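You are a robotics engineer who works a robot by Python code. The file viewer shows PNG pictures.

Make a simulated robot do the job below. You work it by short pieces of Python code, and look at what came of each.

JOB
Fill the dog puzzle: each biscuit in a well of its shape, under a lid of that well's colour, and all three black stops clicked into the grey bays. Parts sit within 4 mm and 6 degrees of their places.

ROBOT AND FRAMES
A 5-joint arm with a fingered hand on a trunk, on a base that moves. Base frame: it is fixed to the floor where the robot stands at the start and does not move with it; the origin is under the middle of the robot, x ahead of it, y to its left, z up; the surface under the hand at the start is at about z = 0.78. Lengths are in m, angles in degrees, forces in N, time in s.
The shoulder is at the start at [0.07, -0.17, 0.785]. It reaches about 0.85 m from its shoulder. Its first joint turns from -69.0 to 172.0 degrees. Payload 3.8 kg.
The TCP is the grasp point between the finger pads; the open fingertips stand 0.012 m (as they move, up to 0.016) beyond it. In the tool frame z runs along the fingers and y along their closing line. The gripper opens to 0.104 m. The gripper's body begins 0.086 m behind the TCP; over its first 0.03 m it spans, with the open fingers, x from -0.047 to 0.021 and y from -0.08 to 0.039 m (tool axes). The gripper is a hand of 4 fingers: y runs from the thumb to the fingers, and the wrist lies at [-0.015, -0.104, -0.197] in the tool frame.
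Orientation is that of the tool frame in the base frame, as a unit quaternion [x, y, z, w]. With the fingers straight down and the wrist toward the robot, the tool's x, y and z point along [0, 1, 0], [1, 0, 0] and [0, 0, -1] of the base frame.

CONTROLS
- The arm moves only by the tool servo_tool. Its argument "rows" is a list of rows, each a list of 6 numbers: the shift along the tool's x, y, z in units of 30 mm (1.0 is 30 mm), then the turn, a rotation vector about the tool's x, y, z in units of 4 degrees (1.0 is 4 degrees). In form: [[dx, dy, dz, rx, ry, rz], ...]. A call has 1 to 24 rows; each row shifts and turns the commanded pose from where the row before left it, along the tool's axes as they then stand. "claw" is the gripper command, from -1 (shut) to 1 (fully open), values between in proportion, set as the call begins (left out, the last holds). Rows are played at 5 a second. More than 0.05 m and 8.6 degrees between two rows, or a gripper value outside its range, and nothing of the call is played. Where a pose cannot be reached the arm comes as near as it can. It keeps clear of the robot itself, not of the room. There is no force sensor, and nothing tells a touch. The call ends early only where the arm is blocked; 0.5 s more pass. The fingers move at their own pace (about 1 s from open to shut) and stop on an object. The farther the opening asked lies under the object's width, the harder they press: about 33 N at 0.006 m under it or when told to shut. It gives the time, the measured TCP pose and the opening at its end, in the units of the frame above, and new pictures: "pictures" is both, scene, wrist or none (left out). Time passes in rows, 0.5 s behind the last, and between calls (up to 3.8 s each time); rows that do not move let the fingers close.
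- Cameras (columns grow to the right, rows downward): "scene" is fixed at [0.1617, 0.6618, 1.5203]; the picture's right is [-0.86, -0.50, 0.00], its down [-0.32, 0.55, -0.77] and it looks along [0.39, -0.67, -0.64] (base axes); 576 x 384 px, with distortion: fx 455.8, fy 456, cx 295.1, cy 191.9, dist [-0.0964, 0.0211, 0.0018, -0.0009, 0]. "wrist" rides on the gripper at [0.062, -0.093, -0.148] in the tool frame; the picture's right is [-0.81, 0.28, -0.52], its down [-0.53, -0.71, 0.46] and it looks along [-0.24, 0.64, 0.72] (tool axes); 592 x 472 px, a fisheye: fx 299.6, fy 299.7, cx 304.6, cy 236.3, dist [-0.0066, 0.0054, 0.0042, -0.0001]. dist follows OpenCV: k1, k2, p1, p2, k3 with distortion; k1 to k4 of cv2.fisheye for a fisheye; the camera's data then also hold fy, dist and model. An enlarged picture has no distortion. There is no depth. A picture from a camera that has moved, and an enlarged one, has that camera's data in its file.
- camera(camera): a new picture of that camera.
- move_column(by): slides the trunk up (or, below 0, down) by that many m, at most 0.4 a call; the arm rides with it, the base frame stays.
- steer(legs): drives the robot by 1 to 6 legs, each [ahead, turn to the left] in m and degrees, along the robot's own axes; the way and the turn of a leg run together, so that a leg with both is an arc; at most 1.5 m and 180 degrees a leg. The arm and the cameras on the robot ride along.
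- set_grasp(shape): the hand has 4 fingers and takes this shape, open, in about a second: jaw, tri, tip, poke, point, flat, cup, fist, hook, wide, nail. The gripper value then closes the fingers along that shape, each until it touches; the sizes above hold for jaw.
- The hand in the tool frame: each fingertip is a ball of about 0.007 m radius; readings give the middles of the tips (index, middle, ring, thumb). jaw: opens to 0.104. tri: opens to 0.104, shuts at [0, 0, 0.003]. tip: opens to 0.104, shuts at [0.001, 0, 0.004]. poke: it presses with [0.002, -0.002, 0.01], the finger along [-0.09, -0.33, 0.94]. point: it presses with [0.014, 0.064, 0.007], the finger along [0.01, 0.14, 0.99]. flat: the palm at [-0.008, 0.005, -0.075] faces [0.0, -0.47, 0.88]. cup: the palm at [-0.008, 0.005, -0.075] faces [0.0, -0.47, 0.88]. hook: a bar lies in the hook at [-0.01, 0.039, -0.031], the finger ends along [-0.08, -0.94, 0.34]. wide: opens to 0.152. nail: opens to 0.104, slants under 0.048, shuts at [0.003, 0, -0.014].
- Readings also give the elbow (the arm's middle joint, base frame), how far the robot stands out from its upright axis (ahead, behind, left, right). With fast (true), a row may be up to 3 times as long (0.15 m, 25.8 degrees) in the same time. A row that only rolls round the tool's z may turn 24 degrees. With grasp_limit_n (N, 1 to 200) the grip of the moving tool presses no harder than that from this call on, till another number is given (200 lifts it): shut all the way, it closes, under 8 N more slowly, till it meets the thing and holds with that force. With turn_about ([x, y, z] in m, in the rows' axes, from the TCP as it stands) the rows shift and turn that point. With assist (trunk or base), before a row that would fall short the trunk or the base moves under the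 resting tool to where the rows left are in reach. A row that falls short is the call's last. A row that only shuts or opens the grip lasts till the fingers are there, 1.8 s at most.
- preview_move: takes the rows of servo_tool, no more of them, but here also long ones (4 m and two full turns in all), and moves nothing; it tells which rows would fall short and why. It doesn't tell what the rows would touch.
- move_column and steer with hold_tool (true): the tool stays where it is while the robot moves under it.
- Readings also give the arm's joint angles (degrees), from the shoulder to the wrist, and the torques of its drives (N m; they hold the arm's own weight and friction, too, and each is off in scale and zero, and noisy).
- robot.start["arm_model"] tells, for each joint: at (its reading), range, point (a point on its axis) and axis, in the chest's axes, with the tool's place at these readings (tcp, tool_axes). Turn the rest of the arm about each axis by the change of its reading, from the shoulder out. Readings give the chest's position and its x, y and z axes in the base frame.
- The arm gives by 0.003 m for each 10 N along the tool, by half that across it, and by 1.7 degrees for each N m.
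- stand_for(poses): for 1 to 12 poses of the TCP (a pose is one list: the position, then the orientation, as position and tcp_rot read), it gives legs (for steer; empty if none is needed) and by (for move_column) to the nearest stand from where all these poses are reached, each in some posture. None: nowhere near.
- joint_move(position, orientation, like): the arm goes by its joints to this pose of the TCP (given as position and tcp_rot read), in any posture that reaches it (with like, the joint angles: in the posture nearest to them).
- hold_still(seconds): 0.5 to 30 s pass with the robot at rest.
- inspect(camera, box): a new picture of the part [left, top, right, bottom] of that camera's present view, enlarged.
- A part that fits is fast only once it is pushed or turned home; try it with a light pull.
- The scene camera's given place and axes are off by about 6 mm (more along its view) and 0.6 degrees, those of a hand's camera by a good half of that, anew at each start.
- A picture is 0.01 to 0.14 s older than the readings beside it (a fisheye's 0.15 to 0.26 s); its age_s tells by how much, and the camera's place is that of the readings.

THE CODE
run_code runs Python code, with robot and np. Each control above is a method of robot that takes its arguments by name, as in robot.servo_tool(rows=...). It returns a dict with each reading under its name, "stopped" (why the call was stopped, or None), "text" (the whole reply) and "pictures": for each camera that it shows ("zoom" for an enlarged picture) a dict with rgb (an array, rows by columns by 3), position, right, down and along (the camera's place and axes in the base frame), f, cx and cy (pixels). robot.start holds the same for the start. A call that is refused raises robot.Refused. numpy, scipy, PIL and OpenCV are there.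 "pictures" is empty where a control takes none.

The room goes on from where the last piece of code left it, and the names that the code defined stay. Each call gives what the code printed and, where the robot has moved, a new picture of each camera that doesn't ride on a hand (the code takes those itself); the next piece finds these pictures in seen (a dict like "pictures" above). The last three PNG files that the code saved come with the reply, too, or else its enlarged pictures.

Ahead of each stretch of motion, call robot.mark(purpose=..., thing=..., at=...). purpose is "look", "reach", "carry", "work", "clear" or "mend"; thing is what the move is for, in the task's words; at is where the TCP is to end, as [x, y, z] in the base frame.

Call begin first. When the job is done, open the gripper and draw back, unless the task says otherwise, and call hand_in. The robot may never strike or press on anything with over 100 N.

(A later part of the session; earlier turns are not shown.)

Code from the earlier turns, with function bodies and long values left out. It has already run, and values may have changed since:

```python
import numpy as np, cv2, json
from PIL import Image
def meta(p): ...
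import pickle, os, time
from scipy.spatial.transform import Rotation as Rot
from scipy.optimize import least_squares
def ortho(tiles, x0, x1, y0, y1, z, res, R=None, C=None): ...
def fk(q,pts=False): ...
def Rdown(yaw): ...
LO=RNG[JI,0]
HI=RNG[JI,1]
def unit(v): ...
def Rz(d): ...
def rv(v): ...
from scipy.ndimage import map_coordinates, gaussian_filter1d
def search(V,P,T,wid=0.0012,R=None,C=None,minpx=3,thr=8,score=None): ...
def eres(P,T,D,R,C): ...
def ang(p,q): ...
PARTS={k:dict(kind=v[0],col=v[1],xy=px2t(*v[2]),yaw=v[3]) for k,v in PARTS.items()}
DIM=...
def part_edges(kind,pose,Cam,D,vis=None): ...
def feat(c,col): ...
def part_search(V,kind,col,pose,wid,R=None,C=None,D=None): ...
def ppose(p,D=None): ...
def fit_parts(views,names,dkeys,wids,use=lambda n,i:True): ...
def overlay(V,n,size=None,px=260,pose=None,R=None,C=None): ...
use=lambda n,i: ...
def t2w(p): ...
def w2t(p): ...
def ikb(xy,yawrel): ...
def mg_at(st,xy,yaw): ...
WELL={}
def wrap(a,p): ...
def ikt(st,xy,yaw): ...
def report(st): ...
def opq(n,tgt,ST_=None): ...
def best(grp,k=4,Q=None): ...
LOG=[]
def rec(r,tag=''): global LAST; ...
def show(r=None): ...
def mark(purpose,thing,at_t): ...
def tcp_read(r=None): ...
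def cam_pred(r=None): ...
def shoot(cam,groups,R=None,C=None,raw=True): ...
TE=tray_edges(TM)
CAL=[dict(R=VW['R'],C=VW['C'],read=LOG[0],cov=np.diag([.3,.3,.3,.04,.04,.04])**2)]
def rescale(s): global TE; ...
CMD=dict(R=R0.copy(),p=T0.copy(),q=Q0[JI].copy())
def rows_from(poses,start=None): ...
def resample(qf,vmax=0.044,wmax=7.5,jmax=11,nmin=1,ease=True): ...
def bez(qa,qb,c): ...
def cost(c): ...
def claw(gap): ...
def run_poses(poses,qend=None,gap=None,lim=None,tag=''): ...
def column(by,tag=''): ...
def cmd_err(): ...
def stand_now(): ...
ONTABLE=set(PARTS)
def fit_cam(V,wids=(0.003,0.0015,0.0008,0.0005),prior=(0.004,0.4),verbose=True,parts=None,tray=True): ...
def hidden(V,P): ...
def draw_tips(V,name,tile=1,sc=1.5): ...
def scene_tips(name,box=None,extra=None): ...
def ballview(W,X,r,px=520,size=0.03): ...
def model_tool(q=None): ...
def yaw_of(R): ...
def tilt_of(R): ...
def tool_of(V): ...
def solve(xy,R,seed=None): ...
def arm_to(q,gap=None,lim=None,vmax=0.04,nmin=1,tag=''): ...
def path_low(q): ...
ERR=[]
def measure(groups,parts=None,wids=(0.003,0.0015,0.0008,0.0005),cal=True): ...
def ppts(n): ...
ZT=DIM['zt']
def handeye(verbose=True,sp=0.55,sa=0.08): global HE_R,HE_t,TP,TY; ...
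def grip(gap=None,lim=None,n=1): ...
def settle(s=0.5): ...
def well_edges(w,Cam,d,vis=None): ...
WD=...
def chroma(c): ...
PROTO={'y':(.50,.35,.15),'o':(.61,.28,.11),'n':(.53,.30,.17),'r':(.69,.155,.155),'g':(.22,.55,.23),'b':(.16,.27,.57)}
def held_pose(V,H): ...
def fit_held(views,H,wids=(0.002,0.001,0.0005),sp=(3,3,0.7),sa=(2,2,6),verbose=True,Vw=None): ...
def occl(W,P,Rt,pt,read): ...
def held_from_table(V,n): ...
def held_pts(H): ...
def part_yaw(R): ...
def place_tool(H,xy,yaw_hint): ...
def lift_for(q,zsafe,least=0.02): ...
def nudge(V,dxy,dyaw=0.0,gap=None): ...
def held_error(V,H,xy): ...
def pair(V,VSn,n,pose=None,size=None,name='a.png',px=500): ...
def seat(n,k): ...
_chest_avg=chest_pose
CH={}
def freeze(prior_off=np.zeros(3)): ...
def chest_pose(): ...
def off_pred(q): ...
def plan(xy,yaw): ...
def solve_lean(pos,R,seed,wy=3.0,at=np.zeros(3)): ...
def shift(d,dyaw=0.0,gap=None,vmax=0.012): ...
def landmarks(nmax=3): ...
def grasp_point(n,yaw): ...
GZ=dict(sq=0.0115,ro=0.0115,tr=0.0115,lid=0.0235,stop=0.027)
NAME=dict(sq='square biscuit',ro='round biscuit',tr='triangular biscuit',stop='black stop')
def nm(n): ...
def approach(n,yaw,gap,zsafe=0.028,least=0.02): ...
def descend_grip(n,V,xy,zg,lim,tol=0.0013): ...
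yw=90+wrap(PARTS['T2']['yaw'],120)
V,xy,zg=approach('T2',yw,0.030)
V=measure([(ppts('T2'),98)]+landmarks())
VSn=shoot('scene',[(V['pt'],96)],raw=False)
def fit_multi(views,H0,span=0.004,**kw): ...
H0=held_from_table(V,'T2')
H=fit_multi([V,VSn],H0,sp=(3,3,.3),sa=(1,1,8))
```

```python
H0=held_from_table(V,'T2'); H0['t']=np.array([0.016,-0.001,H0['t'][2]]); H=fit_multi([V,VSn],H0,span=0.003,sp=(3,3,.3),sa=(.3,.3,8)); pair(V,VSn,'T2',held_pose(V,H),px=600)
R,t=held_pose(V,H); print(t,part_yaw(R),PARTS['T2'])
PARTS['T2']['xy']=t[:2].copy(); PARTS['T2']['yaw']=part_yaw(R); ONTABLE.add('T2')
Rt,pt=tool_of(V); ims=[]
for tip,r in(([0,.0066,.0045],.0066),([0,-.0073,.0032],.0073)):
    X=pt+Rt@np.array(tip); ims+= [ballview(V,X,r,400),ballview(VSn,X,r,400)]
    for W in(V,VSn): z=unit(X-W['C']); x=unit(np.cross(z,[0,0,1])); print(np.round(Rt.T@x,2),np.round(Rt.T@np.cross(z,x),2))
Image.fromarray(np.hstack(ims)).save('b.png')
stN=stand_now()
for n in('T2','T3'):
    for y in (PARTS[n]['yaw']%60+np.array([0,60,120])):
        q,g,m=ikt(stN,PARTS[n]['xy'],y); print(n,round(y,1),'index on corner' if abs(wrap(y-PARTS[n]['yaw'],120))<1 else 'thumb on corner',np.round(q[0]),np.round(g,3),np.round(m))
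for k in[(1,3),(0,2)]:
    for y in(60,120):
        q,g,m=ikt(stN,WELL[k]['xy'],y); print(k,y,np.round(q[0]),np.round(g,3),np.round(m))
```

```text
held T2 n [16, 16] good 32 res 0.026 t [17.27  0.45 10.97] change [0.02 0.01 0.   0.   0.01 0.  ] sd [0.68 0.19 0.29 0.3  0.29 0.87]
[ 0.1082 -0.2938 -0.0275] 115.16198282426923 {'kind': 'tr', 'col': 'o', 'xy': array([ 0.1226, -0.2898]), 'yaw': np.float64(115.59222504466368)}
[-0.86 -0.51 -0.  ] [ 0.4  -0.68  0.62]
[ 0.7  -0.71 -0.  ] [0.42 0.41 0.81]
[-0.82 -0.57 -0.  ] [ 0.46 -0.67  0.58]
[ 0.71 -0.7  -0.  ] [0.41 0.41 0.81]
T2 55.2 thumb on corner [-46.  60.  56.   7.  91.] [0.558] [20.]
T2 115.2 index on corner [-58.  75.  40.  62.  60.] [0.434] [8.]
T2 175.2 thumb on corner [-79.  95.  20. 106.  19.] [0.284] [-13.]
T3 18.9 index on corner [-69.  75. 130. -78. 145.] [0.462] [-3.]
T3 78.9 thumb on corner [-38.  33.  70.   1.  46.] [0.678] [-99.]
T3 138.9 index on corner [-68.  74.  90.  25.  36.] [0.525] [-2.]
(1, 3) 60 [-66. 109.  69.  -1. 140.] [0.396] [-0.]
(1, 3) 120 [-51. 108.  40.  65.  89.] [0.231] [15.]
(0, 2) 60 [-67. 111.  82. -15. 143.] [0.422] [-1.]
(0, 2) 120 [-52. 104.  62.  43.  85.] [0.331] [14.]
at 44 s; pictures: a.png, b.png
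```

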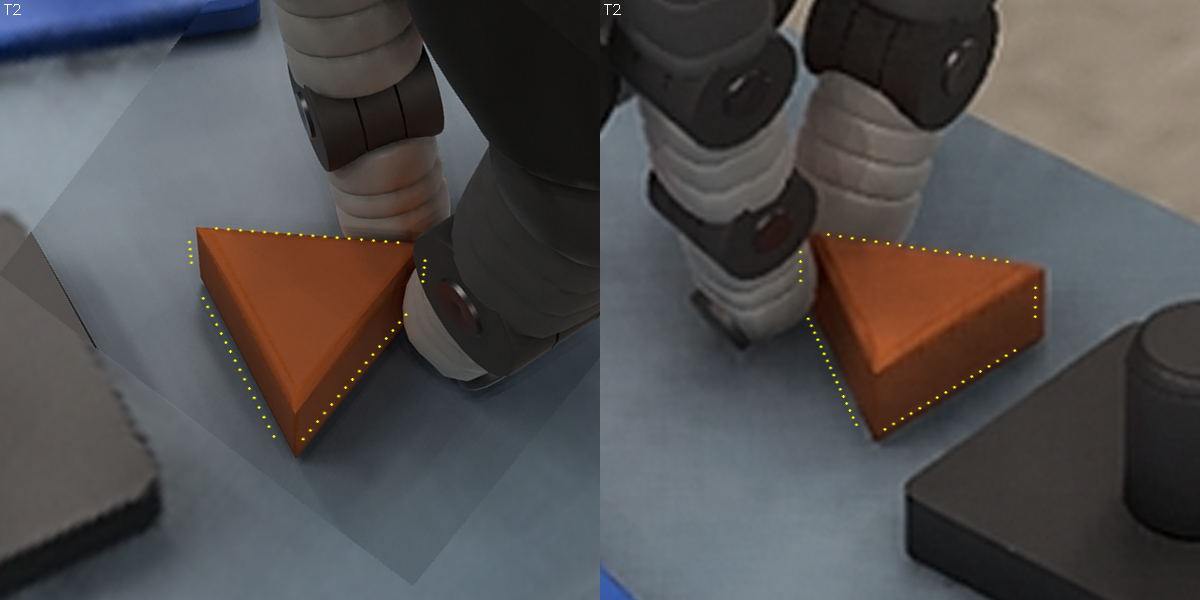

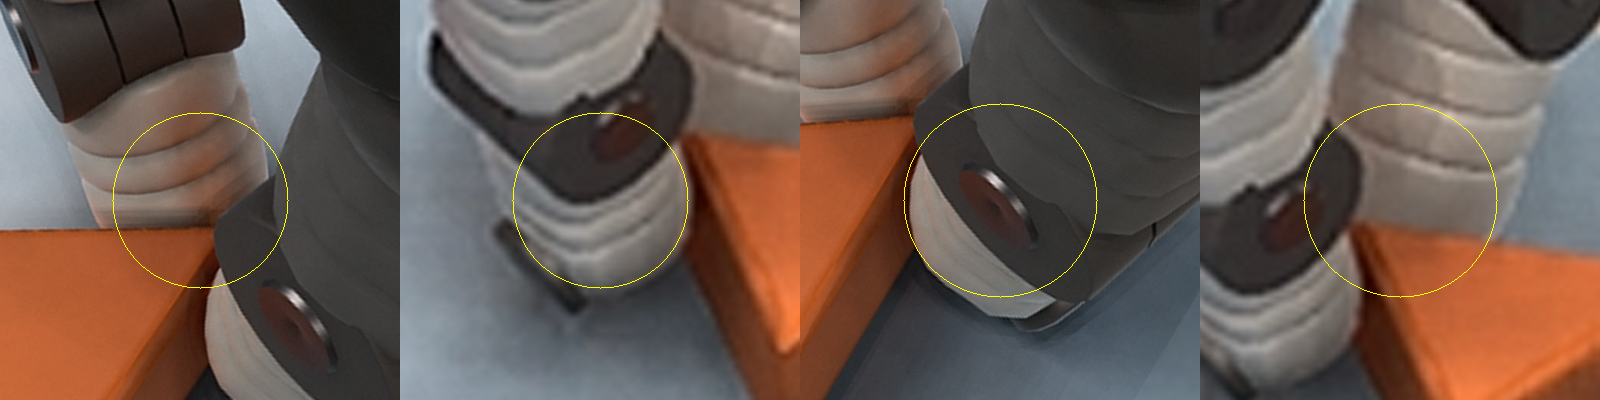

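```python
def is_col(c,col):
    v=chroma(c)-1/3; p=np.array(PROTO[col])-1/3; n=np.linalg.norm(v,axis=-1)+1e-9
    return (v@unit(p)/n>np.cos(np.radians(14 if col in'yon' else 25)))&(n>0.45*np.linalg.norm(p))
def fit_held(views,H,wids=(0.002,0.001,0.0005),sp=(3,3,0.7),sa=(2,2,6),verbose=True):
    p=PARTS[H['n']]; kind,col=p['kind'],p['col']; Rt,pt=tool_of(views[0]); x=np.zeros(6)
    pose=lambda x:(Rt@rv(x[3:])@H['R'],pt+Rt@(H['t']+x[:3]/1000))
    for wid in wids:
        Ms=[]
        for W in views:
            P,T,K,c=part_edges(kind,pose(x),W['C'],DIM)
            def score(prof,g,k):
                n=prof.shape[1]; a=prof[:,np.clip(np.arange(n)+12,0,n-1)]; b=prof[:,np.clip(np.arange(n)-12,0,n-1)]
                if col=='k':
                    la,lb=a.mean(-1),b.mean(-1); good=(la<85)&(lb>1.3*la+4)&(np.abs(chroma(a)-1/3).max(-1)<0.06)
                else: good=is_col(a,col)&~is_col(b,col)
                return np.linalg.norm(g,axis=-1)*np.clip(gaussian_filter1d(good*1.0,3,axis=1)*4,0,1)
            # the model's outline runs so that the part lies on the side 'a'
            ctr=pose(x)[1]+[0,0,DIM[kind+'H']/2]; ref=np.where(np.char.startswith(K,'k')[:,None],ctr+[0,0,.013],ctr)
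            T=T*np.where((np.cross(P-W['C'],T)*(ref-P)).sum(1)<0,1,-1)[:,None]
            m=search(W,P,T,wid,thr=1.5,score=score)
            ok=m['ok']&(K!='x')&~occl(W,P,Rt,pt,views[0]['read'])
            if col=='k': ok&=np.char.startswith(K,'p')
            Ms.append((W,m,ok,c))
        def f(x):
            r=[]
            for W,m,ok,c in Ms:
                P,T,_,_=part_edges(kind,pose(x),W['C'],DIM,c); r.append(eres(P[ok],T[ok],m['D'][ok],W['R'],W['C'])*(1 if W['cam']=='wrist' else .5))
            r=np.concatenate(r); s=max(0.1,wid*200); r=np.sign(r)*s*np.sqrt(np.log1p((r/s)**2))
            return np.r_[r,0.3*x[:3]/sp,0.3*x[3:]/sa]
        r=least_squares(f,x); x=r.x
    sd=np.sqrt(np.diag(np.linalg.inv(r.jac.T@r.jac)))*0.3
    H2=dict(H,R=rv(x[3:])@H['R'],t=H['t']+x[:3]/1000,cnt=int((np.abs(r.fun[:-6])<.15).sum()))
    if verbose: print('held',H['n'],'n',[int(a[2].sum()) for a in Ms],'good',H2['cnt'],'res %.3f'%(np.median(np.abs(r.fun[:-6])) if len(r.fun)>6 else 9),'t',np.round(H2['t']*1000,2),'change',np.round(x,2),'sd',np.round(sd,2))
    return H2
H=fit_held([V,VSn],H,sp=(3,3,.3),sa=(.3,.3,8)); pair(V,VSn,'T2',held_pose(V,H),px=500)
R,t=held_pose(V,H); print(t,part_yaw(R))
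for b in(-10,-6,0,6,10):
    o=[]
    for xy,y in((PARTS['T3']['xy'],138.9),(WELL[0,2]['c'],120),(WELL[1,3]['c'],120)):
        try: q,z=solve(xy,Rdown(y)@rv([0,b,0])); o.append((np.round(q),round(z,3)))
        except AssertionError as e: o.append(str(e)[:70])
    print(b,o)
```

```text
held T2 n [49, 39] good 64 res 0.051 t [16.24  0.32 11.32] change [-1.03 -0.13  0.35 -0.01 -0.03 -0.37] sd [0.09 0.12 0.15 0.3  0.29 0.47]
[ 0.1092 -0.294  -0.0279] 115.52709737174294
-10 [(array([-64.,  65.,  91.,  18.,  23.]), np.float64(-0.071)), (array([-51., 100.,  71.,  25.,  75.]), np.float64(0.104)), (array([-51., 103.,  55.,  42.,  78.]), np.float64(0.159))]
-6 ["('limits', array([-66.1425,  68.9883,  91.2994,  20.6198,  28.4921]))", (array([-52., 102.,  68.,  32.,  79.]), np.float64(0.116)), (array([-51., 104.,  50.,  50.,  82.]), np.float64(0.183))]
0 ["('limits', array([-68.4161,  74.1799,  90.298 ,  24.8993,  36.0038]))", (array([-52., 104.,  63.,  42.,  85.]), np.float64(0.14)), (array([-51., 108.,  42.,  63.,  89.]), np.float64(0.235))]
6 ["('limits', array([-70.31  ,  78.726 ,  88.6058,  30.0801,  42.8373]))", (array([-51., 106.,  56.,  53.,  90.]), np.float64(0.173)), 'no ik']
10 ["('limits', array([-71.3878,  81.415 ,  87.2029,  33.9259,  47.0476]))", (array([-51., 107.,  52.,  61.,  94.]), np.float64(0.203)), 'no ik']
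at 44 s; pictures: a.png
```

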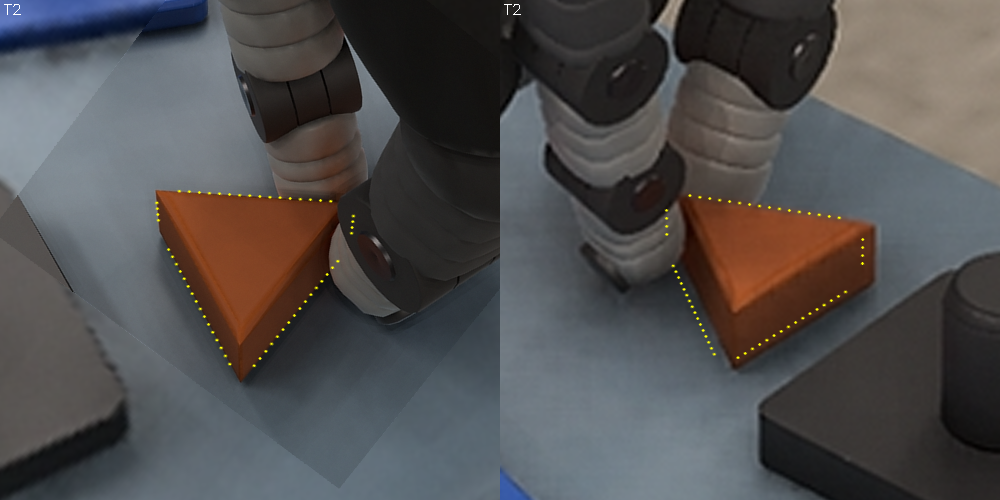

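```python
V['tiles']+=shoot('wrist',[(ppts('K2'),130),(ppts('B2'),110),(ppts('R2'),130)],V['R'],V['C'],raw=False)['tiles']
VS2=shoot('scene',[(ppts('K2'),96),(ppts('R2'),96),(ppts('C3'),96),(TE[0],96)],raw=False)
def fit_on_table(n,views,wids=(0.002,0.001,0.0006),verbose=True):
    p=PARTS[n]; x0=np.r_[p['xy']*1000,p['yaw']]; x=x0.copy(); pose=lambda x:(Rz(x[2]),np.r_[x[:2]/1000,ZT])
    for wid in wids:
        Ms=[]
        for W in views:
            m=part_search(W,p['kind'],p['col'],pose(x),wid); m['ok']&=~hidden(W,m['P']); Ms.append(m)
        def f(x):
            r=[]
            for W,m in zip(views,Ms):
                P,T,_,_=part_edges(p['kind'],pose(x),W['C'],DIM,m['vis']); k=m['ok']; r.append(eres(P[k],T[k],m['D'][k],W['R'],W['C']))
            return np.concatenate(r+[(x-x0)*0.03])
        r=least_squares(f,x,loss='cauchy',f_scale=max(.12,wid*200)); x=r.x
    if verbose: print('  ',n,views[0]['cam'],[int(m['ok'].sum()) for m in Ms],'moved',np.round(x-x0,2),'res %.2f'%np.median(np.abs(r.fun)))
    return x[:2]/1000,x[2]
for n in('K2','B2','R2','C3','G3','B3','C2'):
    fit_on_table(n,[V]); fit_on_table(n,[VS2])
W=dict(VS2); fit_cam(W,parts=[])
print([meta(t) for t in VSn['tiles']])
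Image.fromarray(np.vstack([np.hstack([overlay(W_,n,px=380) for n in('K2','B2','R2','C3')]) for W_ in(V,VS2)])).save('a.png')
```

```text
K2 wrist [43] moved [-0.28  0.38  0.37] res 0.07
   K2 scene [71] moved [-0.17 -0.03  0.17] res 0.06
   B2 wrist [74] moved [ 0.42 -0.04  0.19] res 0.06
   B2 scene [84] moved [ 0.2  -0.17  0.07] res 0.07
   R2 wrist [16] moved [-0.2   0.16  0.21] res 0.01
   R2 scene [95] moved [-0.17  0.15  0.15] res 0.07
   C3 wrist [34] moved [ 0.36 -0.08  0.  ] res 0.07
   C3 scene [37] moved [ 0.16 -0.2   0.  ] res 0.03
   G3 wrist [50] moved [ 0.11 -0.35  1.7 ] res 0.08
   G3 scene [92] moved [ 0.14 -0.17 -0.05] res 0.08
   B3 wrist [79] moved [ 0.41 -0.61  0.12] res 0.06
   B3 scene [82] moved [ 0.01 -0.03 -0.02] res 0.07
   C2 wrist [0] moved [0. 0. 0.] res 0.00
   C2 scene [40] moved [ 0.25 -0.27  0.  ] res 0.04
cam fit scene n 472 tray 603 [] res 0.091 shift [-0.43 -0.35  2.04  0.08  0.04  0.01] sd [0.71 0.59 1.08 0.04 0.05 0.03]
[{'position': array([0.1617, 0.6618, 1.5203]), 'right': array([-0.8635, -0.5043,  0.    ]), 'down': array([-0.3205,  0.5488, -0.7721]), 'along': array([ 0.3894, -0.6667, -0.6355]), 'f': 2723.2, 'cx': 324.5, 'cy': 395.1, 'age_s': 0.116}]
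at 44 s; pictures: a.png
```

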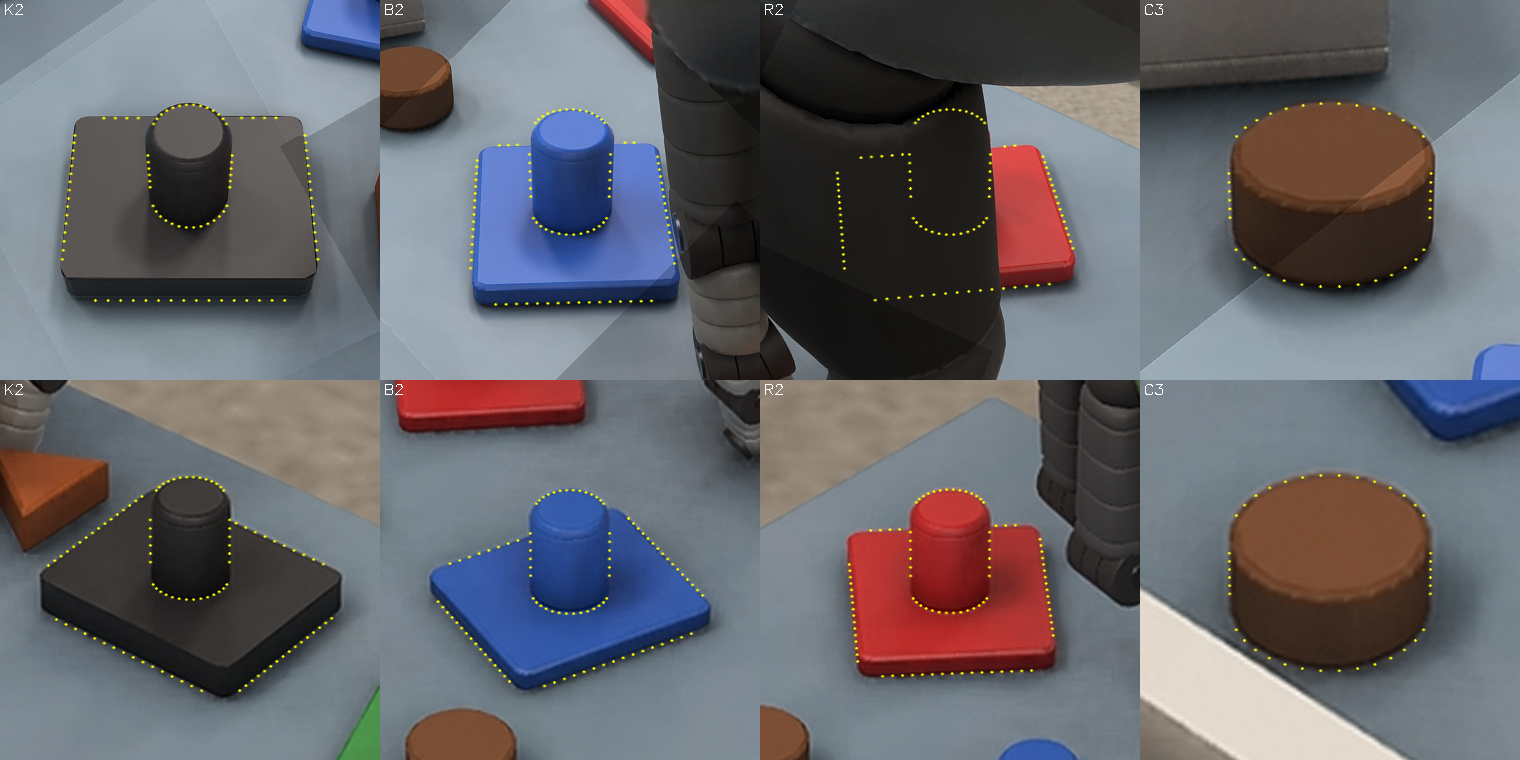

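```python
from scipy.spatial.transform import Slerp
def arm_path(q1,rise,zsafe,gap=None,vmax=0.04,dry=False):
    """straight up by 'rise', then a rounded way to the joints q1, no lower than zsafe; the hand leans as five joints need"""
    Ra,A=model_tool(); Rb,B=model_tool(q1); sl=Slerp([0,1],Rot.from_matrix([Ra,Rb]))
    A1=A+[0,0,rise]; top=max(zsafe,A1[2]); D=np.linalg.norm((B-A)[:2])
    A2=np.r_[A[:2],top+(0.012 if rise>0 else 0)]; B2=B+(A2-B)*0.3; B2[2]=max(B2[2],min(top,B[2]))
    pts=[(A+(A1-A)*u,0) for u in np.linspace(0,1,5)[1:]] if rise>0 else []
    for u in np.linspace(0,1,33)[1:]:
        P=(1-u)**3*A1+3*u*(1-u)**2*A2+3*u*u*(1-u)*B2+u**3*B; pts.append((P,3*u*u*(1-u)*.7+u**3))
    Q=[CMD['q'].copy()]; qa=Q[0]
    for P,w in pts[:-1]: Q.append(solve_lean(P,sl(w).as_matrix(),Q[-1],wy=0.6))
    Q=np.array(Q+[q1]); st=np.abs(np.diff(Q,axis=0)).max()
    lean=max(np.linalg.norm(np.degrees(Rot.from_matrix(model_tool(q)[0]@sl(w).as_matrix().T).as_rotvec())) for q,(P,w) in zip(Q[1:],pts))
    s=np.linspace(0,1,len(Q)); QS=resample(lambda u:np.array([np.interp(u,s,Q[:,j]) for j in range(5)]),vmax,7.0,10)
    print('path rows',len(QS),'max joint step %.1f lean %.1f'%(st,lean)); assert st<9 and lean<22
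    if not dry: run_poses([fk(u) for u in QS],q1,gap)
def travel(xy,R,rise,zsafe,gap=None,purpose=None):
    """to above xy, ending no lower than zsafe: the trunk lifts first if it has to rise anyway"""
    q,z=plan(xy,R); z0=model_tool()[1][2]
    if z<zsafe or z0+0.0<zsafe-0.07:
        by=max(zsafe-z,rise,zsafe-path_low(q)); column(by)
        if purpose: mark(*purpose)
        q,z=plan(xy,R); arm_to(q,gap=gap)
    else:
        if purpose: mark(*purpose)
        arm_path(q,rise,zsafe,gap)
    return z
def plan(xy,R):
    q,z=solve(xy,R); o=off_pred(q); q,z=solve(np.array(xy)-o[:2],R,seed=q); return q,z+o[2]
GZ['tr']=0.012
def grasp_point(n,R):
    p=PARTS[n]; xy=p['xy'].copy(); R=Rdown(R) if np.ndim(R)==0 else R; y=yaw_of(R)
    if p['kind']=='tr': xy=xy+R[:2,1]*DIM['trR']/4*(1 if abs(wrap(y-p['yaw'],120))<30 else -1)
    return xy-R[:2,2]*0.0033
def grip_and_look(n,lim,R0_):
    grip(None,lim); ONTABLE.discard(n); settle()
    V=measure([(ppts(n),98)]+landmarks()); VSn=shoot('scene',[(V['pt'],96)],raw=False); print('gap',LAST['finger_gap'],LAST['fingertips'][0],LAST['fingertips'][3])
    H=fit_held([V,VSn],held_from_table(V,n),wids=(0.003,0.0015,0.0008,0.0005),sp=(2,2,.3),sa=(1,1,6)); H['R0']=R0_; pair(V,VSn,n,held_pose(V,H)); return V,H
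def hover_check(n,xy):
    settle(); V=measure([(ppts(n),98)]+landmarks()); e=xy-V['pt'][:2]; print('to go',np.round(e*1000,1),'in tool axes',np.round(V['Rt'][:2,:2].T@e*1000,1)); return V,e
settle(); ONTABLE.discard('T2'); V=measure([(ppts('T2'),98)]+landmarks()); VSn=shoot('scene',[(ppts('T2'),96)],raw=False)
PARTS['T2']['xy']=t[:2].copy(); fit_on_table('T2',[V]); xy,yw=fit_on_table('T2',[VSn]); PARTS['T2'].update(xy=xy,yaw=yw); xy,yw=fit_on_table('T2',[V,VSn]); PARTS['T2'].update(xy=xy,yaw=yw); ONTABLE.add('T2'); print(xy,yw)
pair(V,VSn,'T2',name='b.png')
Rg=Rdown(yw); xy=grasp_point('T2',Rg); zg=ZT+GZ['tr']; mark('mend','triangular biscuit',np.r_[xy,zg])
z=travel(xy,Rg,0.012,0.005,gap=0.032); column(zg+0.013-z); V,e=hover_check('T2',xy)
```

```text
cam fit wrist n 976 tray 471 ['B1', 'B2', 'B3', 'C1', 'C3', 'G1', 'G2', 'G3', 'K1', 'K2', 'K3', 'R1', 'R2', 'S1', 'S2', 'T1'] res 0.101 shift [ 0.01 -0.3  -0.28  0.06 -0.19 -0.07] sd [0.16 0.13 0.16 0.02 0.03 0.02]
tool [ 125.1 -297.3  -17.4] yaw 85.49 tilt [0.05 0.03] | vs model [-0.6  0.6  0.5] [ 0.04  0.04 -0.1 ] | vs reading [ 0.6 -0.2  0.1]
   T2 wrist [15] moved [-0.72  0.73 -3.7 ] res 0.01
   T2 scene [12] moved [-0.14  0.35 -3.56] res 0.02
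   T2 wrist [16, 13] moved [-1.64 -0.07 -0.15] res 0.05
[ 0.1074 -0.2937] 111.45186437378312
path rows 6 max joint step 1.0 lean 4.5
cam fit wrist n 888 tray 458 ['B1', 'B3', 'G1', 'G3', 'K1', 'K2', 'K3', 'R2', 'R3', 'S1', 'T1', 'T3'] res 0.119 shift [ 1.86  0.22  1.22 -0.03  0.04  0.1 ] sd [0.21 0.12 0.19 0.02 0.03 0.02]
tool [ 106.2 -290.3   -3.8] yaw 111.51 tilt [-0.03  0.04] | vs model [-0.2  1.1 -0.3] [-0.03  0.04  0.06] | vs reading [1.6 0.2 1.1]
to go [-0.3  0.5] in tool axes [0.1 0.5]
at 47 s; pictures: scene, b.png
```

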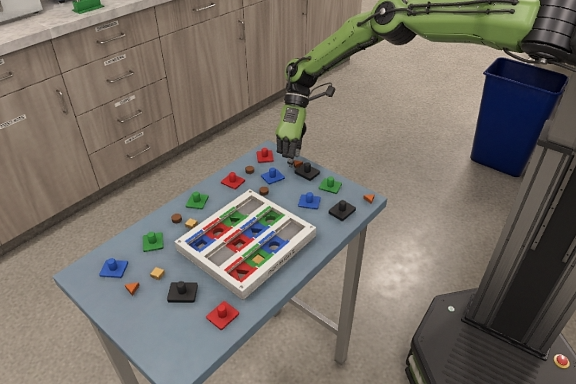

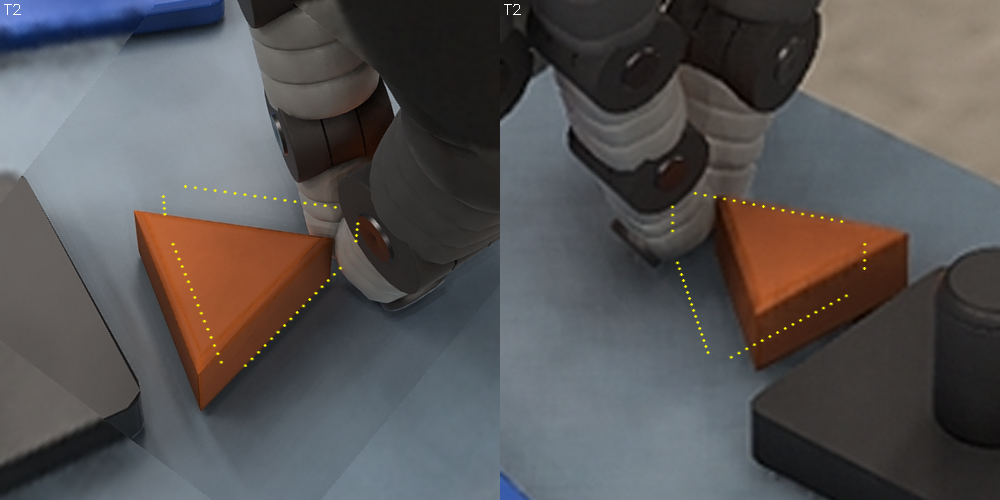

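```python
def locate(n,views,span=0.006,step=0.003):
    p=PARTS[n]; xy0,y0=p['xy'].copy(),p['yaw']; best=(-1,)
    for dx in np.arange(-span,span+1e-6,step):
        for dy in np.arange(-span,span+1e-6,step):
            p.update(xy=xy0+[dx,dy],yaw=y0); xy,yw=fit_on_table(n,views,verbose=False); p.update(xy=xy,yaw=yw)
            c=sum(int(part_search(W,p['kind'],p['col'],ppose(p),0.0004)['ok'].sum()) for W in views)
            if c>best[0]: best=(c,xy,yw)
    p.update(xy=best[1],yaw=best[2]); print('located',n,best); return best[0]
VSn=shoot('scene',[(ppts('T2'),96)],raw=False)
locate('T2',[V,VSn]); pair(V,VSn,'T2')
p=PARTS['T2']; Rg=Rdown(p['yaw']); xy=grasp_point('T2',Rg); print(xy,xy-V['pt'][:2],'index ball',xy+Rg[:2,1]*0.0226,'K2',PARTS['K2'])
```

```text
located T2 (94, array([ 0.1012, -0.2959]), np.float64(110.97344681656189))
[ 0.0997 -0.2921] [-0.0065 -0.0018] index ball [ 0.0916 -0.271 ] K2 {'kind': 'stop', 'col': 'k', 'xy': array([ 0.0576, -0.2866]), 'yaw': np.float64(-0.6892507646475985)}
at 47 s; pictures: a.png
```

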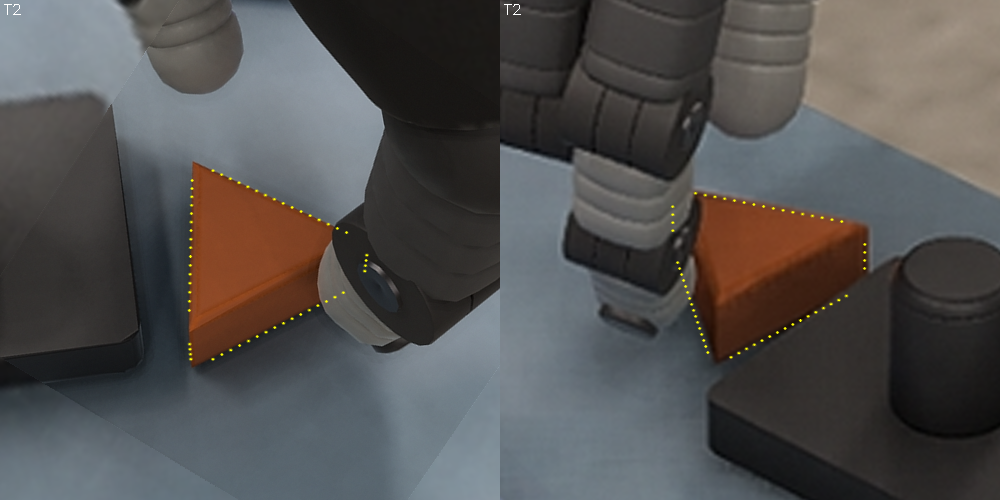

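```python
vx=p['xy']+DIM['trR']*np.array([np.cos(np.radians(p['yaw'])),np.sin(np.radians(p['yaw']))]); Rg=Rdown(108.5); xy=vx-Rg[:2,1]*0.75*DIM['trR']
dz=nudge(V,xy-V['pt'][:2],108.5-yaw_of(V['Rt']),gap=0.0285); V,e=hover_check('T2',xy); print(LAST['finger_gap'],LAST['fingertips'])
assert np.linalg.norm(e)<0.0015
column(zg-V['pt'][2]); V,H=grip_and_look('T2',4,Rg)
```

```text
cam fit wrist n 894 tray 472 ['B1', 'B3', 'G1', 'G3', 'K1', 'K2', 'K3', 'R2', 'R3', 'T1', 'T3'] res 0.108 shift [ 0.62 -0.9   0.92  0.03  0.05 -0.14] sd [0.19 0.13 0.16 0.02 0.03 0.02]
tool [  99.3 -291.8  -17.5] yaw 108.50 tilt [ 0.09 -0.18] | vs model [-0.1  1.5  2.5] [ 0.07 -0.17  0.06] | vs reading [ 0.8 -0.9  1. ]
to go [-0.  -0.5] in tool axes [ 0.2 -0.4]
0.0274 [[0.0, 0.0183, 0.003], [-0.0074, -0.0045, -0.0469], [-0.0243, -0.0071, -0.0542], [-0.0001, -0.0197, 0.0028]]
grip: t 50.2 gap 0.0172 tips [[0.0014, 0.0168, 0.0029], [-0.0074, -0.0045, -0.0469], [-0.0243, -0.0071, -0.0542], [0.0001, -0.0166, 0.003]] None
cam fit wrist n 872 tray 473 ['B1', 'B3', 'G1', 'G3', 'K1', 'K3', 'R2', 'R3', 'T1', 'T3'] res 0.117 shift [ 0.72 -0.67 -0.5   0.08 -0.09 -0.08] sd [0.2  0.12 0.17 0.02 0.03 0.02]
tool [  98.6 -290.3  -16.2] yaw 108.55 tilt [ 0.3  -0.03] | vs model [-0.8  3.1  1.8] [ 0.29 -0.03  0.11] | vs reading [ 1.1 -0.5 -0.3]
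gap 0.0028 [0.0015, 0.0091, 0.005] [-0.0002, -0.0128, 0.0028]
held T2 n [4, 0] good 2 res 0.168 t [ 0.88 -7.28 11.25] change [ 1.5  -1.04  0.03  0.01 -0.05 -2.02] sd [1.24 1.68 0.3  1.   1.   5.81]
at 51 s; pictures: scene, a.png
```

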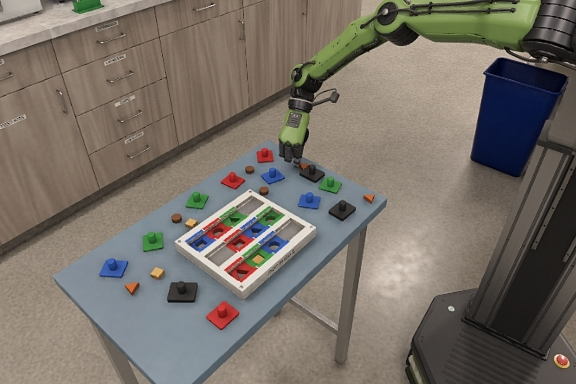

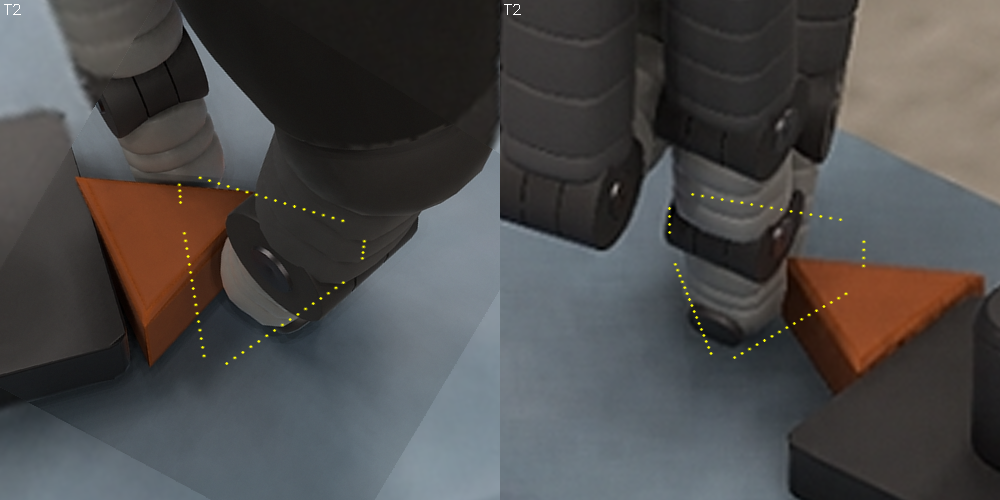

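```python
import glob
fs=sorted(glob.glob('*.png')+glob.glob('*/*.png'),key=os.path.getmtime); print(len(fs),fs[-24:])
```

```text
216 ['pics/144_zoom.png', 'pics/026_zoom.png', 'pics/146_zoom.png', 'pics/015_zoom.png', 'pics/231_zoom.png', 'pics/195_wrist.png', 'pics/086_zoom.png', 'pics/031_zoom.png', 'w0.png', 'z0.png', 'z1.png', 'd.png', 'e.png', 'f.png', 'reach.png', 'parts.png', 'os.png', 'ow.png', 'c.png', 'w1.png', 's.png', 'w.png', 'b.png', 'a.png']
at 51 s; pictures: none, as the robot has not moved
```

```python
fs=sorted(glob.glob('pics/*.png')); print(len(fs),fs[-30:])
ws=[i for i,f in enumerate(fs) if 'wrist' in f][-3:]
Image.fromarray(np.hstack([np.array(Image.open(fs[i+1]).convert('RGB').resize((530,530))) for i in ws])).save('a.png')
```

```text
200 ['pics/202_zoom.png', 'pics/203_zoom.png', 'pics/204_zoom.png', 'pics/205_zoom.png', 'pics/206_zoom.png', 'pics/207_zoom.png', 'pics/208_zoom.png', 'pics/209_zoom.png', 'pics/210_zoom.png', 'pics/212_wrist.png', 'pics/213_zoom.png', 'pics/214_zoom.png', 'pics/215_zoom.png', 'pics/216_zoom.png', 'pics/220_wrist.png', 'pics/221_zoom.png', 'pics/222_zoom.png', 'pics/223_zoom.png', 'pics/224_scene.png', 'pics/225_zoom.png', 'pics/228_wrist.png', 'pics/229_zoom.png', 'pics/230_zoom.png', 'pics/231_zoom.png', 'pics/235_wrist.png', 'pics/236_zoom.png', 'pics/237_zoom.png', 'pics/238_zoom.png', 'pics/239_zoom.png', 'pics/240_scene.png']
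at 51 s; pictures: a.png
```

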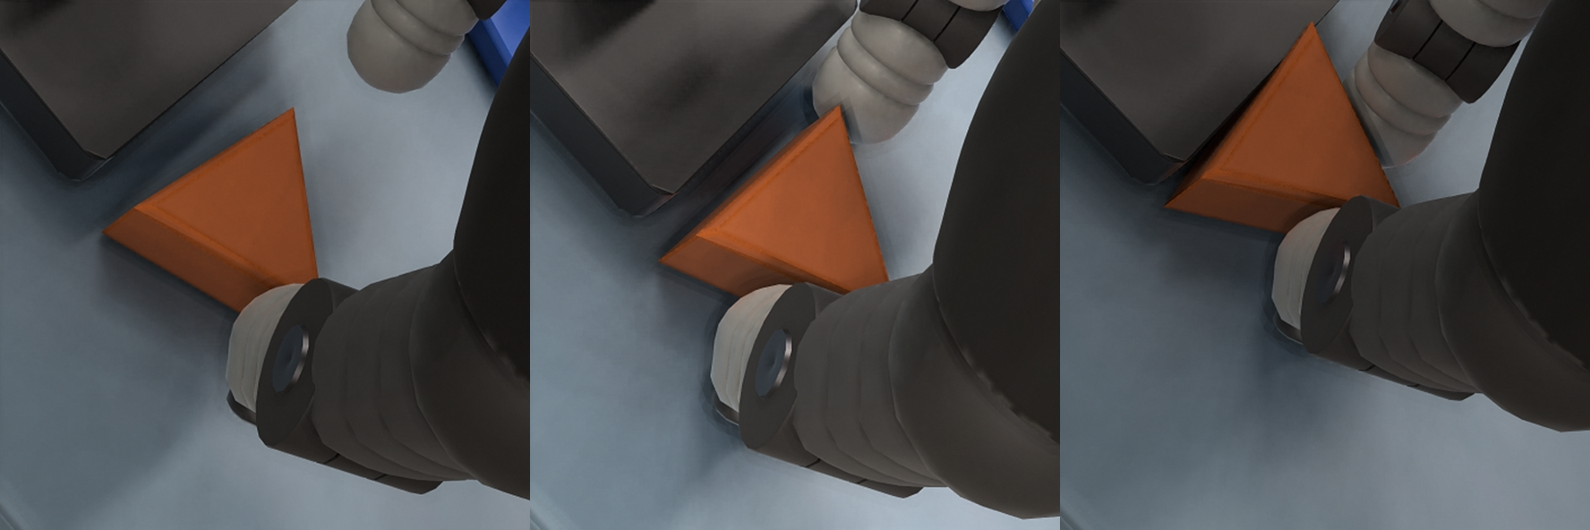

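```python
im=Image.open('pics/229_zoom.png'); print(im.info)
print([(L['tag'],L['t'],L['finger_gap']) for L in LOG[-12:]])
settle(); show(); ONTABLE.discard('K2')
V=measure([(ppts('T2'),130),(ppts('K2'),150)]+landmarks()); VSn=shoot('scene',[(ppts('T2'),96)],raw=False)
Image.fromarray(np.hstack([ortho(W['tiles'][1 if W is V else 0:],-0.06,0.15,-0.345,-0.22,ZT+.009,0.00025,W['R'],W['C']) for W in(V,VSn)])).save('a.png')
```

```text
{}
[('', 42.0, 0.0306), ('grip', 42.7, 0.0167), ('hold', 43.5, 0.0), ('hold', 44.0, 0.0), ('', 45.8, 0.0329), ('', 46.9, 0.0329), ('hold', 47.4, 0.0329), ('', 48.2, 0.0292), ('hold', 48.7, 0.0274), ('', 49.5, 0.0293), ('grip', 50.2, 0.0172), ('hold', 50.7, 0.0028)]
t 51.8 stop None pos [0.6599, -0.1967, 0.7909] rv [-0.18  0.   99.18] gap 0.0002 q [-56.1, 72.7, 0.0, 44.6, 0.0, 53.2, 62.4] chest [-0.0173, -0.3034, 1.2562]
cam fit wrist n 869 tray 480 ['B1', 'B3', 'G1', 'G3', 'K1', 'K3', 'R2', 'R3', 'T1', 'T3'] res 0.107 shift [ 1.2  -0.33  1.18 -0.01 -0.01  0.05] sd [0.19 0.13 0.17 0.02 0.03 0.02]
tool [  99.1 -292.6  -17.3] yaw 108.46 tilt [-0.09 -0.15] | vs model [-0.2  0.7  0.6] [-0.1  -0.15  0.02] | vs reading [ 1.1 -0.3  1.2]
at 52 s; pictures: scene, a.png
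```

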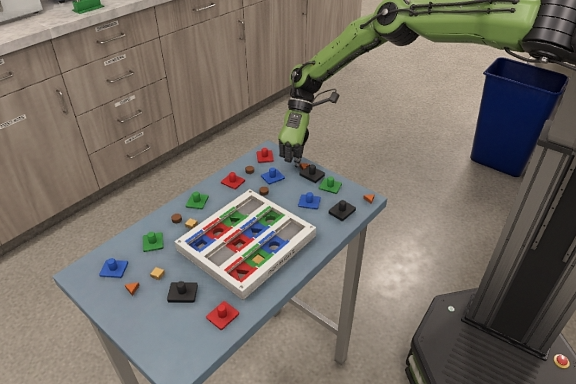

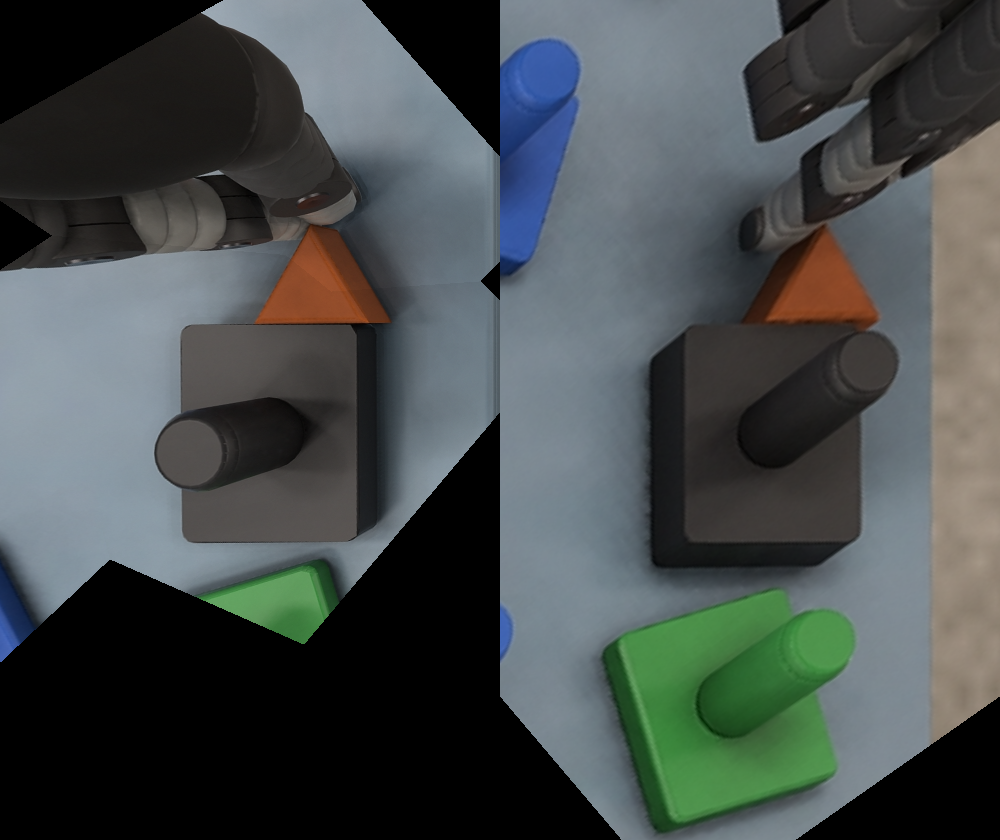

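```python
Lh=[L for L in LOG if L['t']==48.7][0]; c=[c for c in CAL if c['read'] is Lh][0]
R_,C_=cam_pred(Lh); pts=part_edges('tr',ppose(PARTS['T2']),C_,DIM)[0]
Wd=shoot('wrist',[(pts,98)],R_,C_,raw=False); tl=dict(Wd['tiles'][0]); tl['rgb']=np.array(Image.open('pics/229_zoom.png').convert('RGB'))
Wd=dict(tiles=[tl],R=c['R'],C=c['C'],cam='wrist',read=Lh); xy0,y0=fit_on_table('T2',[Wd]); Rt,pt=tool_of(Wd)
vx=np.r_[xy0+DIM['trR']*np.array([np.cos(np.radians(y0)),np.sin(np.radians(y0))]),ZT+.007]; print('corner in tool',Rt.T@(vx-pt)*1000,'centre',Rt.T@(np.r_[xy0,ZT]-pt)*1000,y0-yaw_of(Rt))
ims=[]
for tip in([0,.0195,.003],[-.001,.0195,.003]):
    ims.append(ballview(Wd,pt+Rt@np.array(tip),.0066,500))
ims.append(ballview(Wd,pt+Rt@np.array([0,-.0197,.003]),.0073,500))
Image.fromarray(np.hstack(ims)).save('a.png')
X=pt+Rt@np.array(tip); z=unit(X-Wd['C']); x=unit(np.cross(z,[0,0,1])); print(np.round(Rt.T@x,2),np.round(Rt.T@np.cross(z,x),2))
tips=np.array([L['fingertips'] for L in LOG if L['shape']=='tip' and 0.015<L['finger_gap']<0.04]); _,k=np.unique(tips[:,0,1],return_index=True); print(tips[k][:,[0,3]].mean(0),tips[k][:,[0,3]].std(0),len(k))
```

```text
T2 wrist [33] moved [-2.71  0.51  4.38] res 0.03
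corner in tool [ 3.8647 13.147   2.905 ] centre [ 1.9239 -3.1912  9.9044] 6.85741860277696
[-0.88 -0.48  0.  ] [ 0.37 -0.66  0.66]
[[ 0.0002  0.0195  0.0039]
 [ 0.0001 -0.0205  0.0031]] [[0.0005 0.0034 0.0009]
 [0.0005 0.0034 0.0007]] 10
at 52 s; pictures: a.png
```

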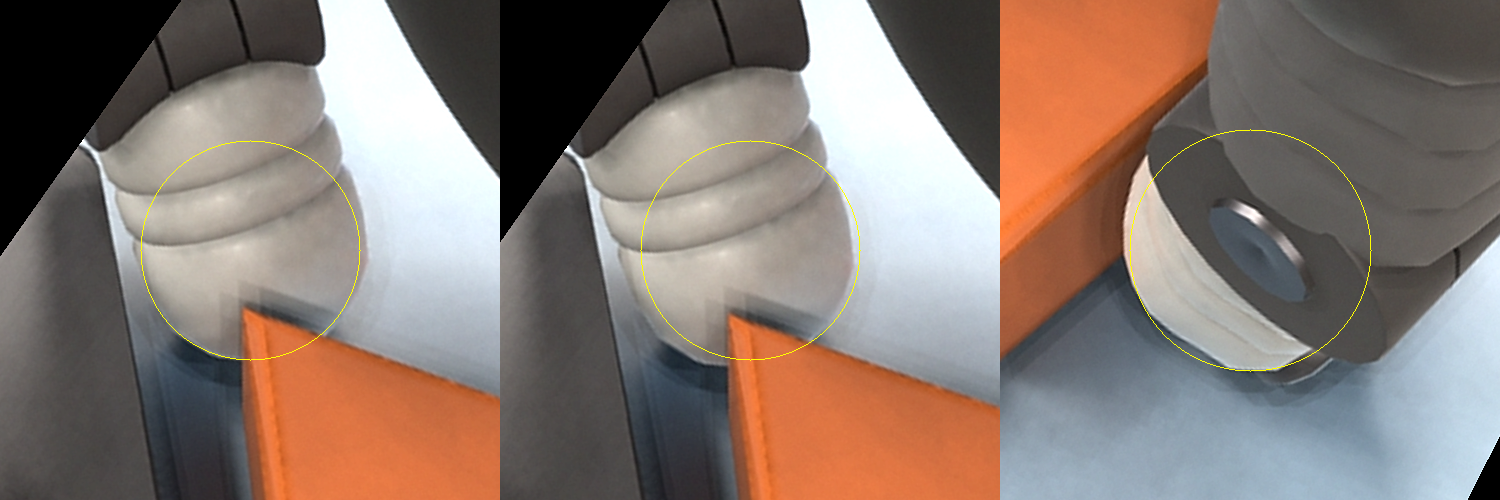

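```python
PARTS['K2'].update(xy=np.array([0.0416,-0.288]),yaw=0.); xy,yw=fit_on_table('K2',[V,VSn]); PARTS['K2'].update(xy=xy,yaw=yw); ONTABLE.add('K2')
PARTS['T2'].update(xy=np.array([0.0776,-0.298]),yaw=120.); locate('T2',[V,VSn],0.002,0.002); ONTABLE.discard('T2')
Image.fromarray(np.hstack([overlay(W,n,None,380) for n in('T2','K2') for W in(V,VSn)])).save('a.png')
ERR[:]=[e for e in ERR if e['off'][1]<1.6e-3]
for y in(138.9,134,131,128):
    for b in(0,-3,-5):
        try: q,z=solve(PARTS['T3']['xy']+0.004*Rdown(y)[:2,1],Rdown(y)@rv([0,b,0])); print(y,b,np.round(q,1),round(z,3))
        except AssertionError as e: print(y,b,str(e)[:40])
```

```text
K2 wrist [42, 55] moved [0.24 0.01 0.54] res 0.09
located T2 (71, array([ 0.0775, -0.2991]), np.float64(120.23160647580923))
138.9 0 ('limits', array([-68.3013,  74.4151,  9
138.9 -3 ('limits', array([-67.2267,  71.8927,  9
138.9 -5 ('limits', array([-66.454 ,  70.1186,  9
134 0 ('limits', array([-66.8662,  71.7362,  9
134 -3 ('limits', array([-65.7531,  69.1906,  9
134 -5 [-64.9  67.4  92.   18.   31.9] -0.096
131 0 ('limits', array([-65.9751,  70.0831,  9
131 -3 [-64.8  67.5  91.7  17.9  35.6] -0.096
131 -5 [-64.   65.7  92.   16.4  33. ] -0.1
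128 0 ('limits', array([-65.0706,  68.4179,  9
128 -3 [-63.9  65.8  91.8  16.3  36.7] -0.1
128 -5 [-63.   64.   92.   14.8  34. ] -0.104
at 52 s; pictures: a.png
```

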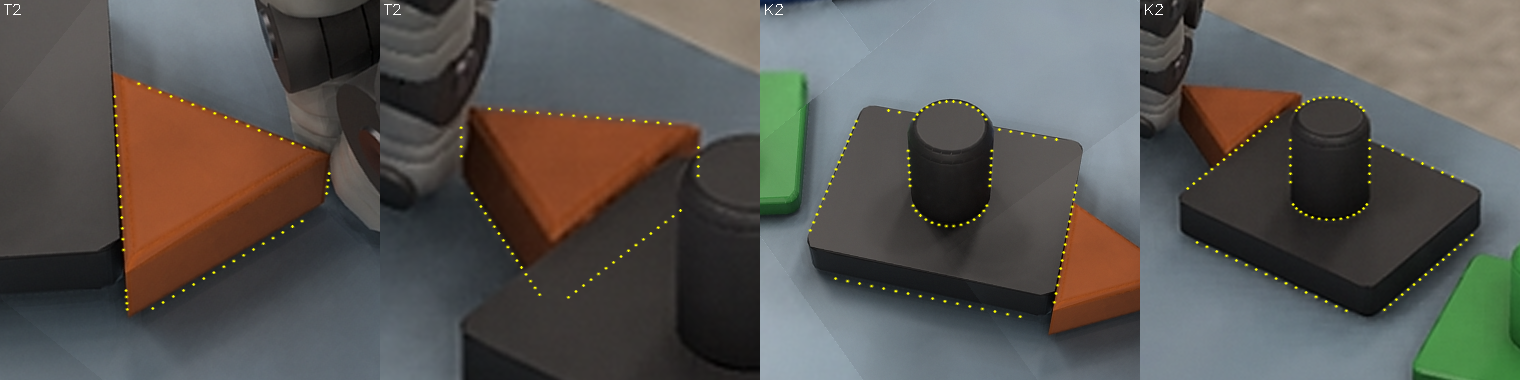

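```python
mark('reach','round biscuit',np.r_[PARTS['C2']['xy'],ZT+0.0115])
column(0.05); r=rec(robot.set_grasp(shape='tri')); print(r['finger_gap'],r['fingertips'])
for n in('C2','C3'):
    for y in(50,60,70,80,90,100):
        q,g,m=ikt(stand_now(),PARTS[n]['xy'],y); print(n,y,np.round(q[0]),np.round(g,3),np.round(m))
```

```text
0.0966 [[0.0059, 0.057, 0.0042], [-0.0082, 0.0553, 0.0038], [-0.025, -0.0064, -0.0559], [0.0, -0.057, 0.0018]]
C2 50 [-60.  85.  54.  10. 124.] [0.431] [6.]
C2 60 [-56.  83.  49.  20. 113.] [0.422] [10.]
C2 70 [-54.  83.  44.  30. 104.] [0.405] [12.]
C2 80 [-53.  84.  38.  42.  97.] [0.38] [13.]
C2 90 [-53.  86.  31.  55.  91.] [0.344] [13.]
C2 100 [-53.  90.  22.  71.  86.] [0.286] [5.]
C3 50 [-62.  89.  75. -11. 128.] [0.463] [4.]
C3 60 [-56.  84.  71.  -2. 114.] [0.463] [10.]
C3 70 [-54.  82.  67.   8. 103.] [0.459] [12.]
C3 80 [-53.  82.  63.  18.  95.] [0.45] [13.]
C3 90 [-53.  84.  58.  28.  88.] [0.435] [13.]
C3 100 [-53.  85.  54.  39.  82.] [0.416] [13.]
at 54 s; pictures: scene
```

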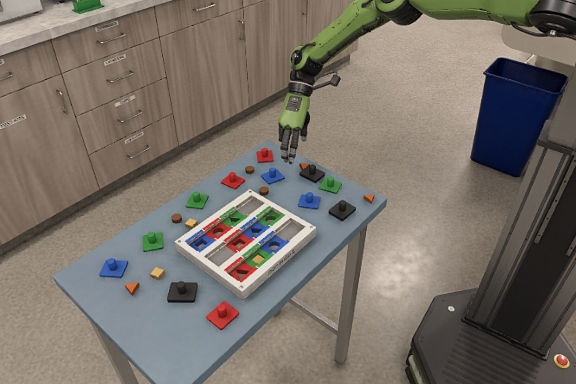

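```python
GOFF=dict(ro=(-0.0007,0.001),lid=(-0.0007,0.001),stop=(-0.0007,0.001),sq=(-0.0007,0.0003),tr=(-0.001,-0.0005))
def grasp_point(n,R):
    p=PARTS[n]; o=GOFF[p['kind']]; return p['xy']-R[:2,0]*o[0]-R[:2,1]*o[1]-R[:2,2]*0.0033
def hover_check(n,R):
    settle(); V=measure([(ppts(n),98 if PARTS[n]['kind'] in('sq','ro','tr') else 130)]+landmarks(),parts=sorted(ONTABLE-{n}))
    xy,yw=fit_on_table(n,[V]); V['part']=(xy,yw); assert np.linalg.norm(xy-PARTS[n]['xy'])<0.0012,'part not where expected'
    e=grasp_point(n,R)-V['pt'][:2]; print('to go',np.round(e*1000,1),'in tool axes',np.round(V['Rt'][:2,:2].T@e*1000,1)); return V,e
def go_pick(n,R,gap,rise=0.02,zsafe=0.026,tol=0.0015,purpose='reach'):
    xy=grasp_point(n,R); zg=ZT+GZ[PARTS[n]['kind']]
    travel(xy,R,rise,zsafe,gap,(purpose,nm(n),np.r_[xy,zg])); V,e=hover_check(n,R)
    if np.linalg.norm(e)>tol: shift(np.r_[e,0])
    column(zg-V['pt'][2]); return V
Rg=Rdown(70); V=go_pick('C2',Rg,0.033,rise=0); V,H=grip_and_look('C2',5,Rg)
```

```text
path rows 8 max joint step 1.8 lean 1.9
cam fit wrist n 1331 tray 591 ['B1', 'B2', 'B3', 'C1', 'C3', 'G1', 'G2', 'G3', 'K1', 'K2', 'R1', 'R2', 'R3', 'S1', 'S2', 'T1'] res 0.120 shift [ 0.63  0.3   0.83  0.   -0.19  0.1 ] sd [0.17 0.12 0.2  0.03 0.03 0.01]
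tool [ 178.8 -194.6   86.5] yaw 70.26 tilt [0.25 0.02] | vs model [-0.5  0.5 -0.1] [0.24 0.02 0.26] | vs reading [1.  0.5 1.1]
   C2 wrist [40] moved [ 0.51 -0.33  0.  ] res 0.03
to go [0.3 0.2] in tool axes [-0.3  0.3]
grip: t 60.5 gap 0.0198 tips [[0.0091, 0.0148, 0.0034], [-0.0077, 0.0174, 0.003], [-0.0249, -0.0069, -0.0578], [-0.0004, -0.0167, 0.0032]] None
cam fit wrist n 1044 tray 472 ['B1', 'B2', 'C1', 'C3', 'G1', 'G2', 'K2', 'R1', 'R2', 'S1', 'S2', 'T1'] res 0.091 shift [-0.39  0.65  0.31 -0.07 -0.18  0.  ] sd [0.13 0.09 0.14 0.03 0.03 0.02]
tool [ 178.5 -194.5  -15.5] yaw 70.16 tilt [ 0.16 -0.2 ] | vs model [-0.8  0.6  0.4] [ 0.15 -0.2   0.16] | vs reading [0.1 0.5 0.5]
gap 0.02 [0.0075, 0.0144, 0.0044] [-0.0004, -0.0167, 0.0032]
held C2 n [24, 23] good 39 res 0.075 t [-2.47  1.89 11.72] change [-1.16  0.66 -0.24  0.01  0.03  0.  ] sd [0.19 0.21 0.2  0.95 0.88 6.  ]
at 61 s; pictures: scene, a.png
```

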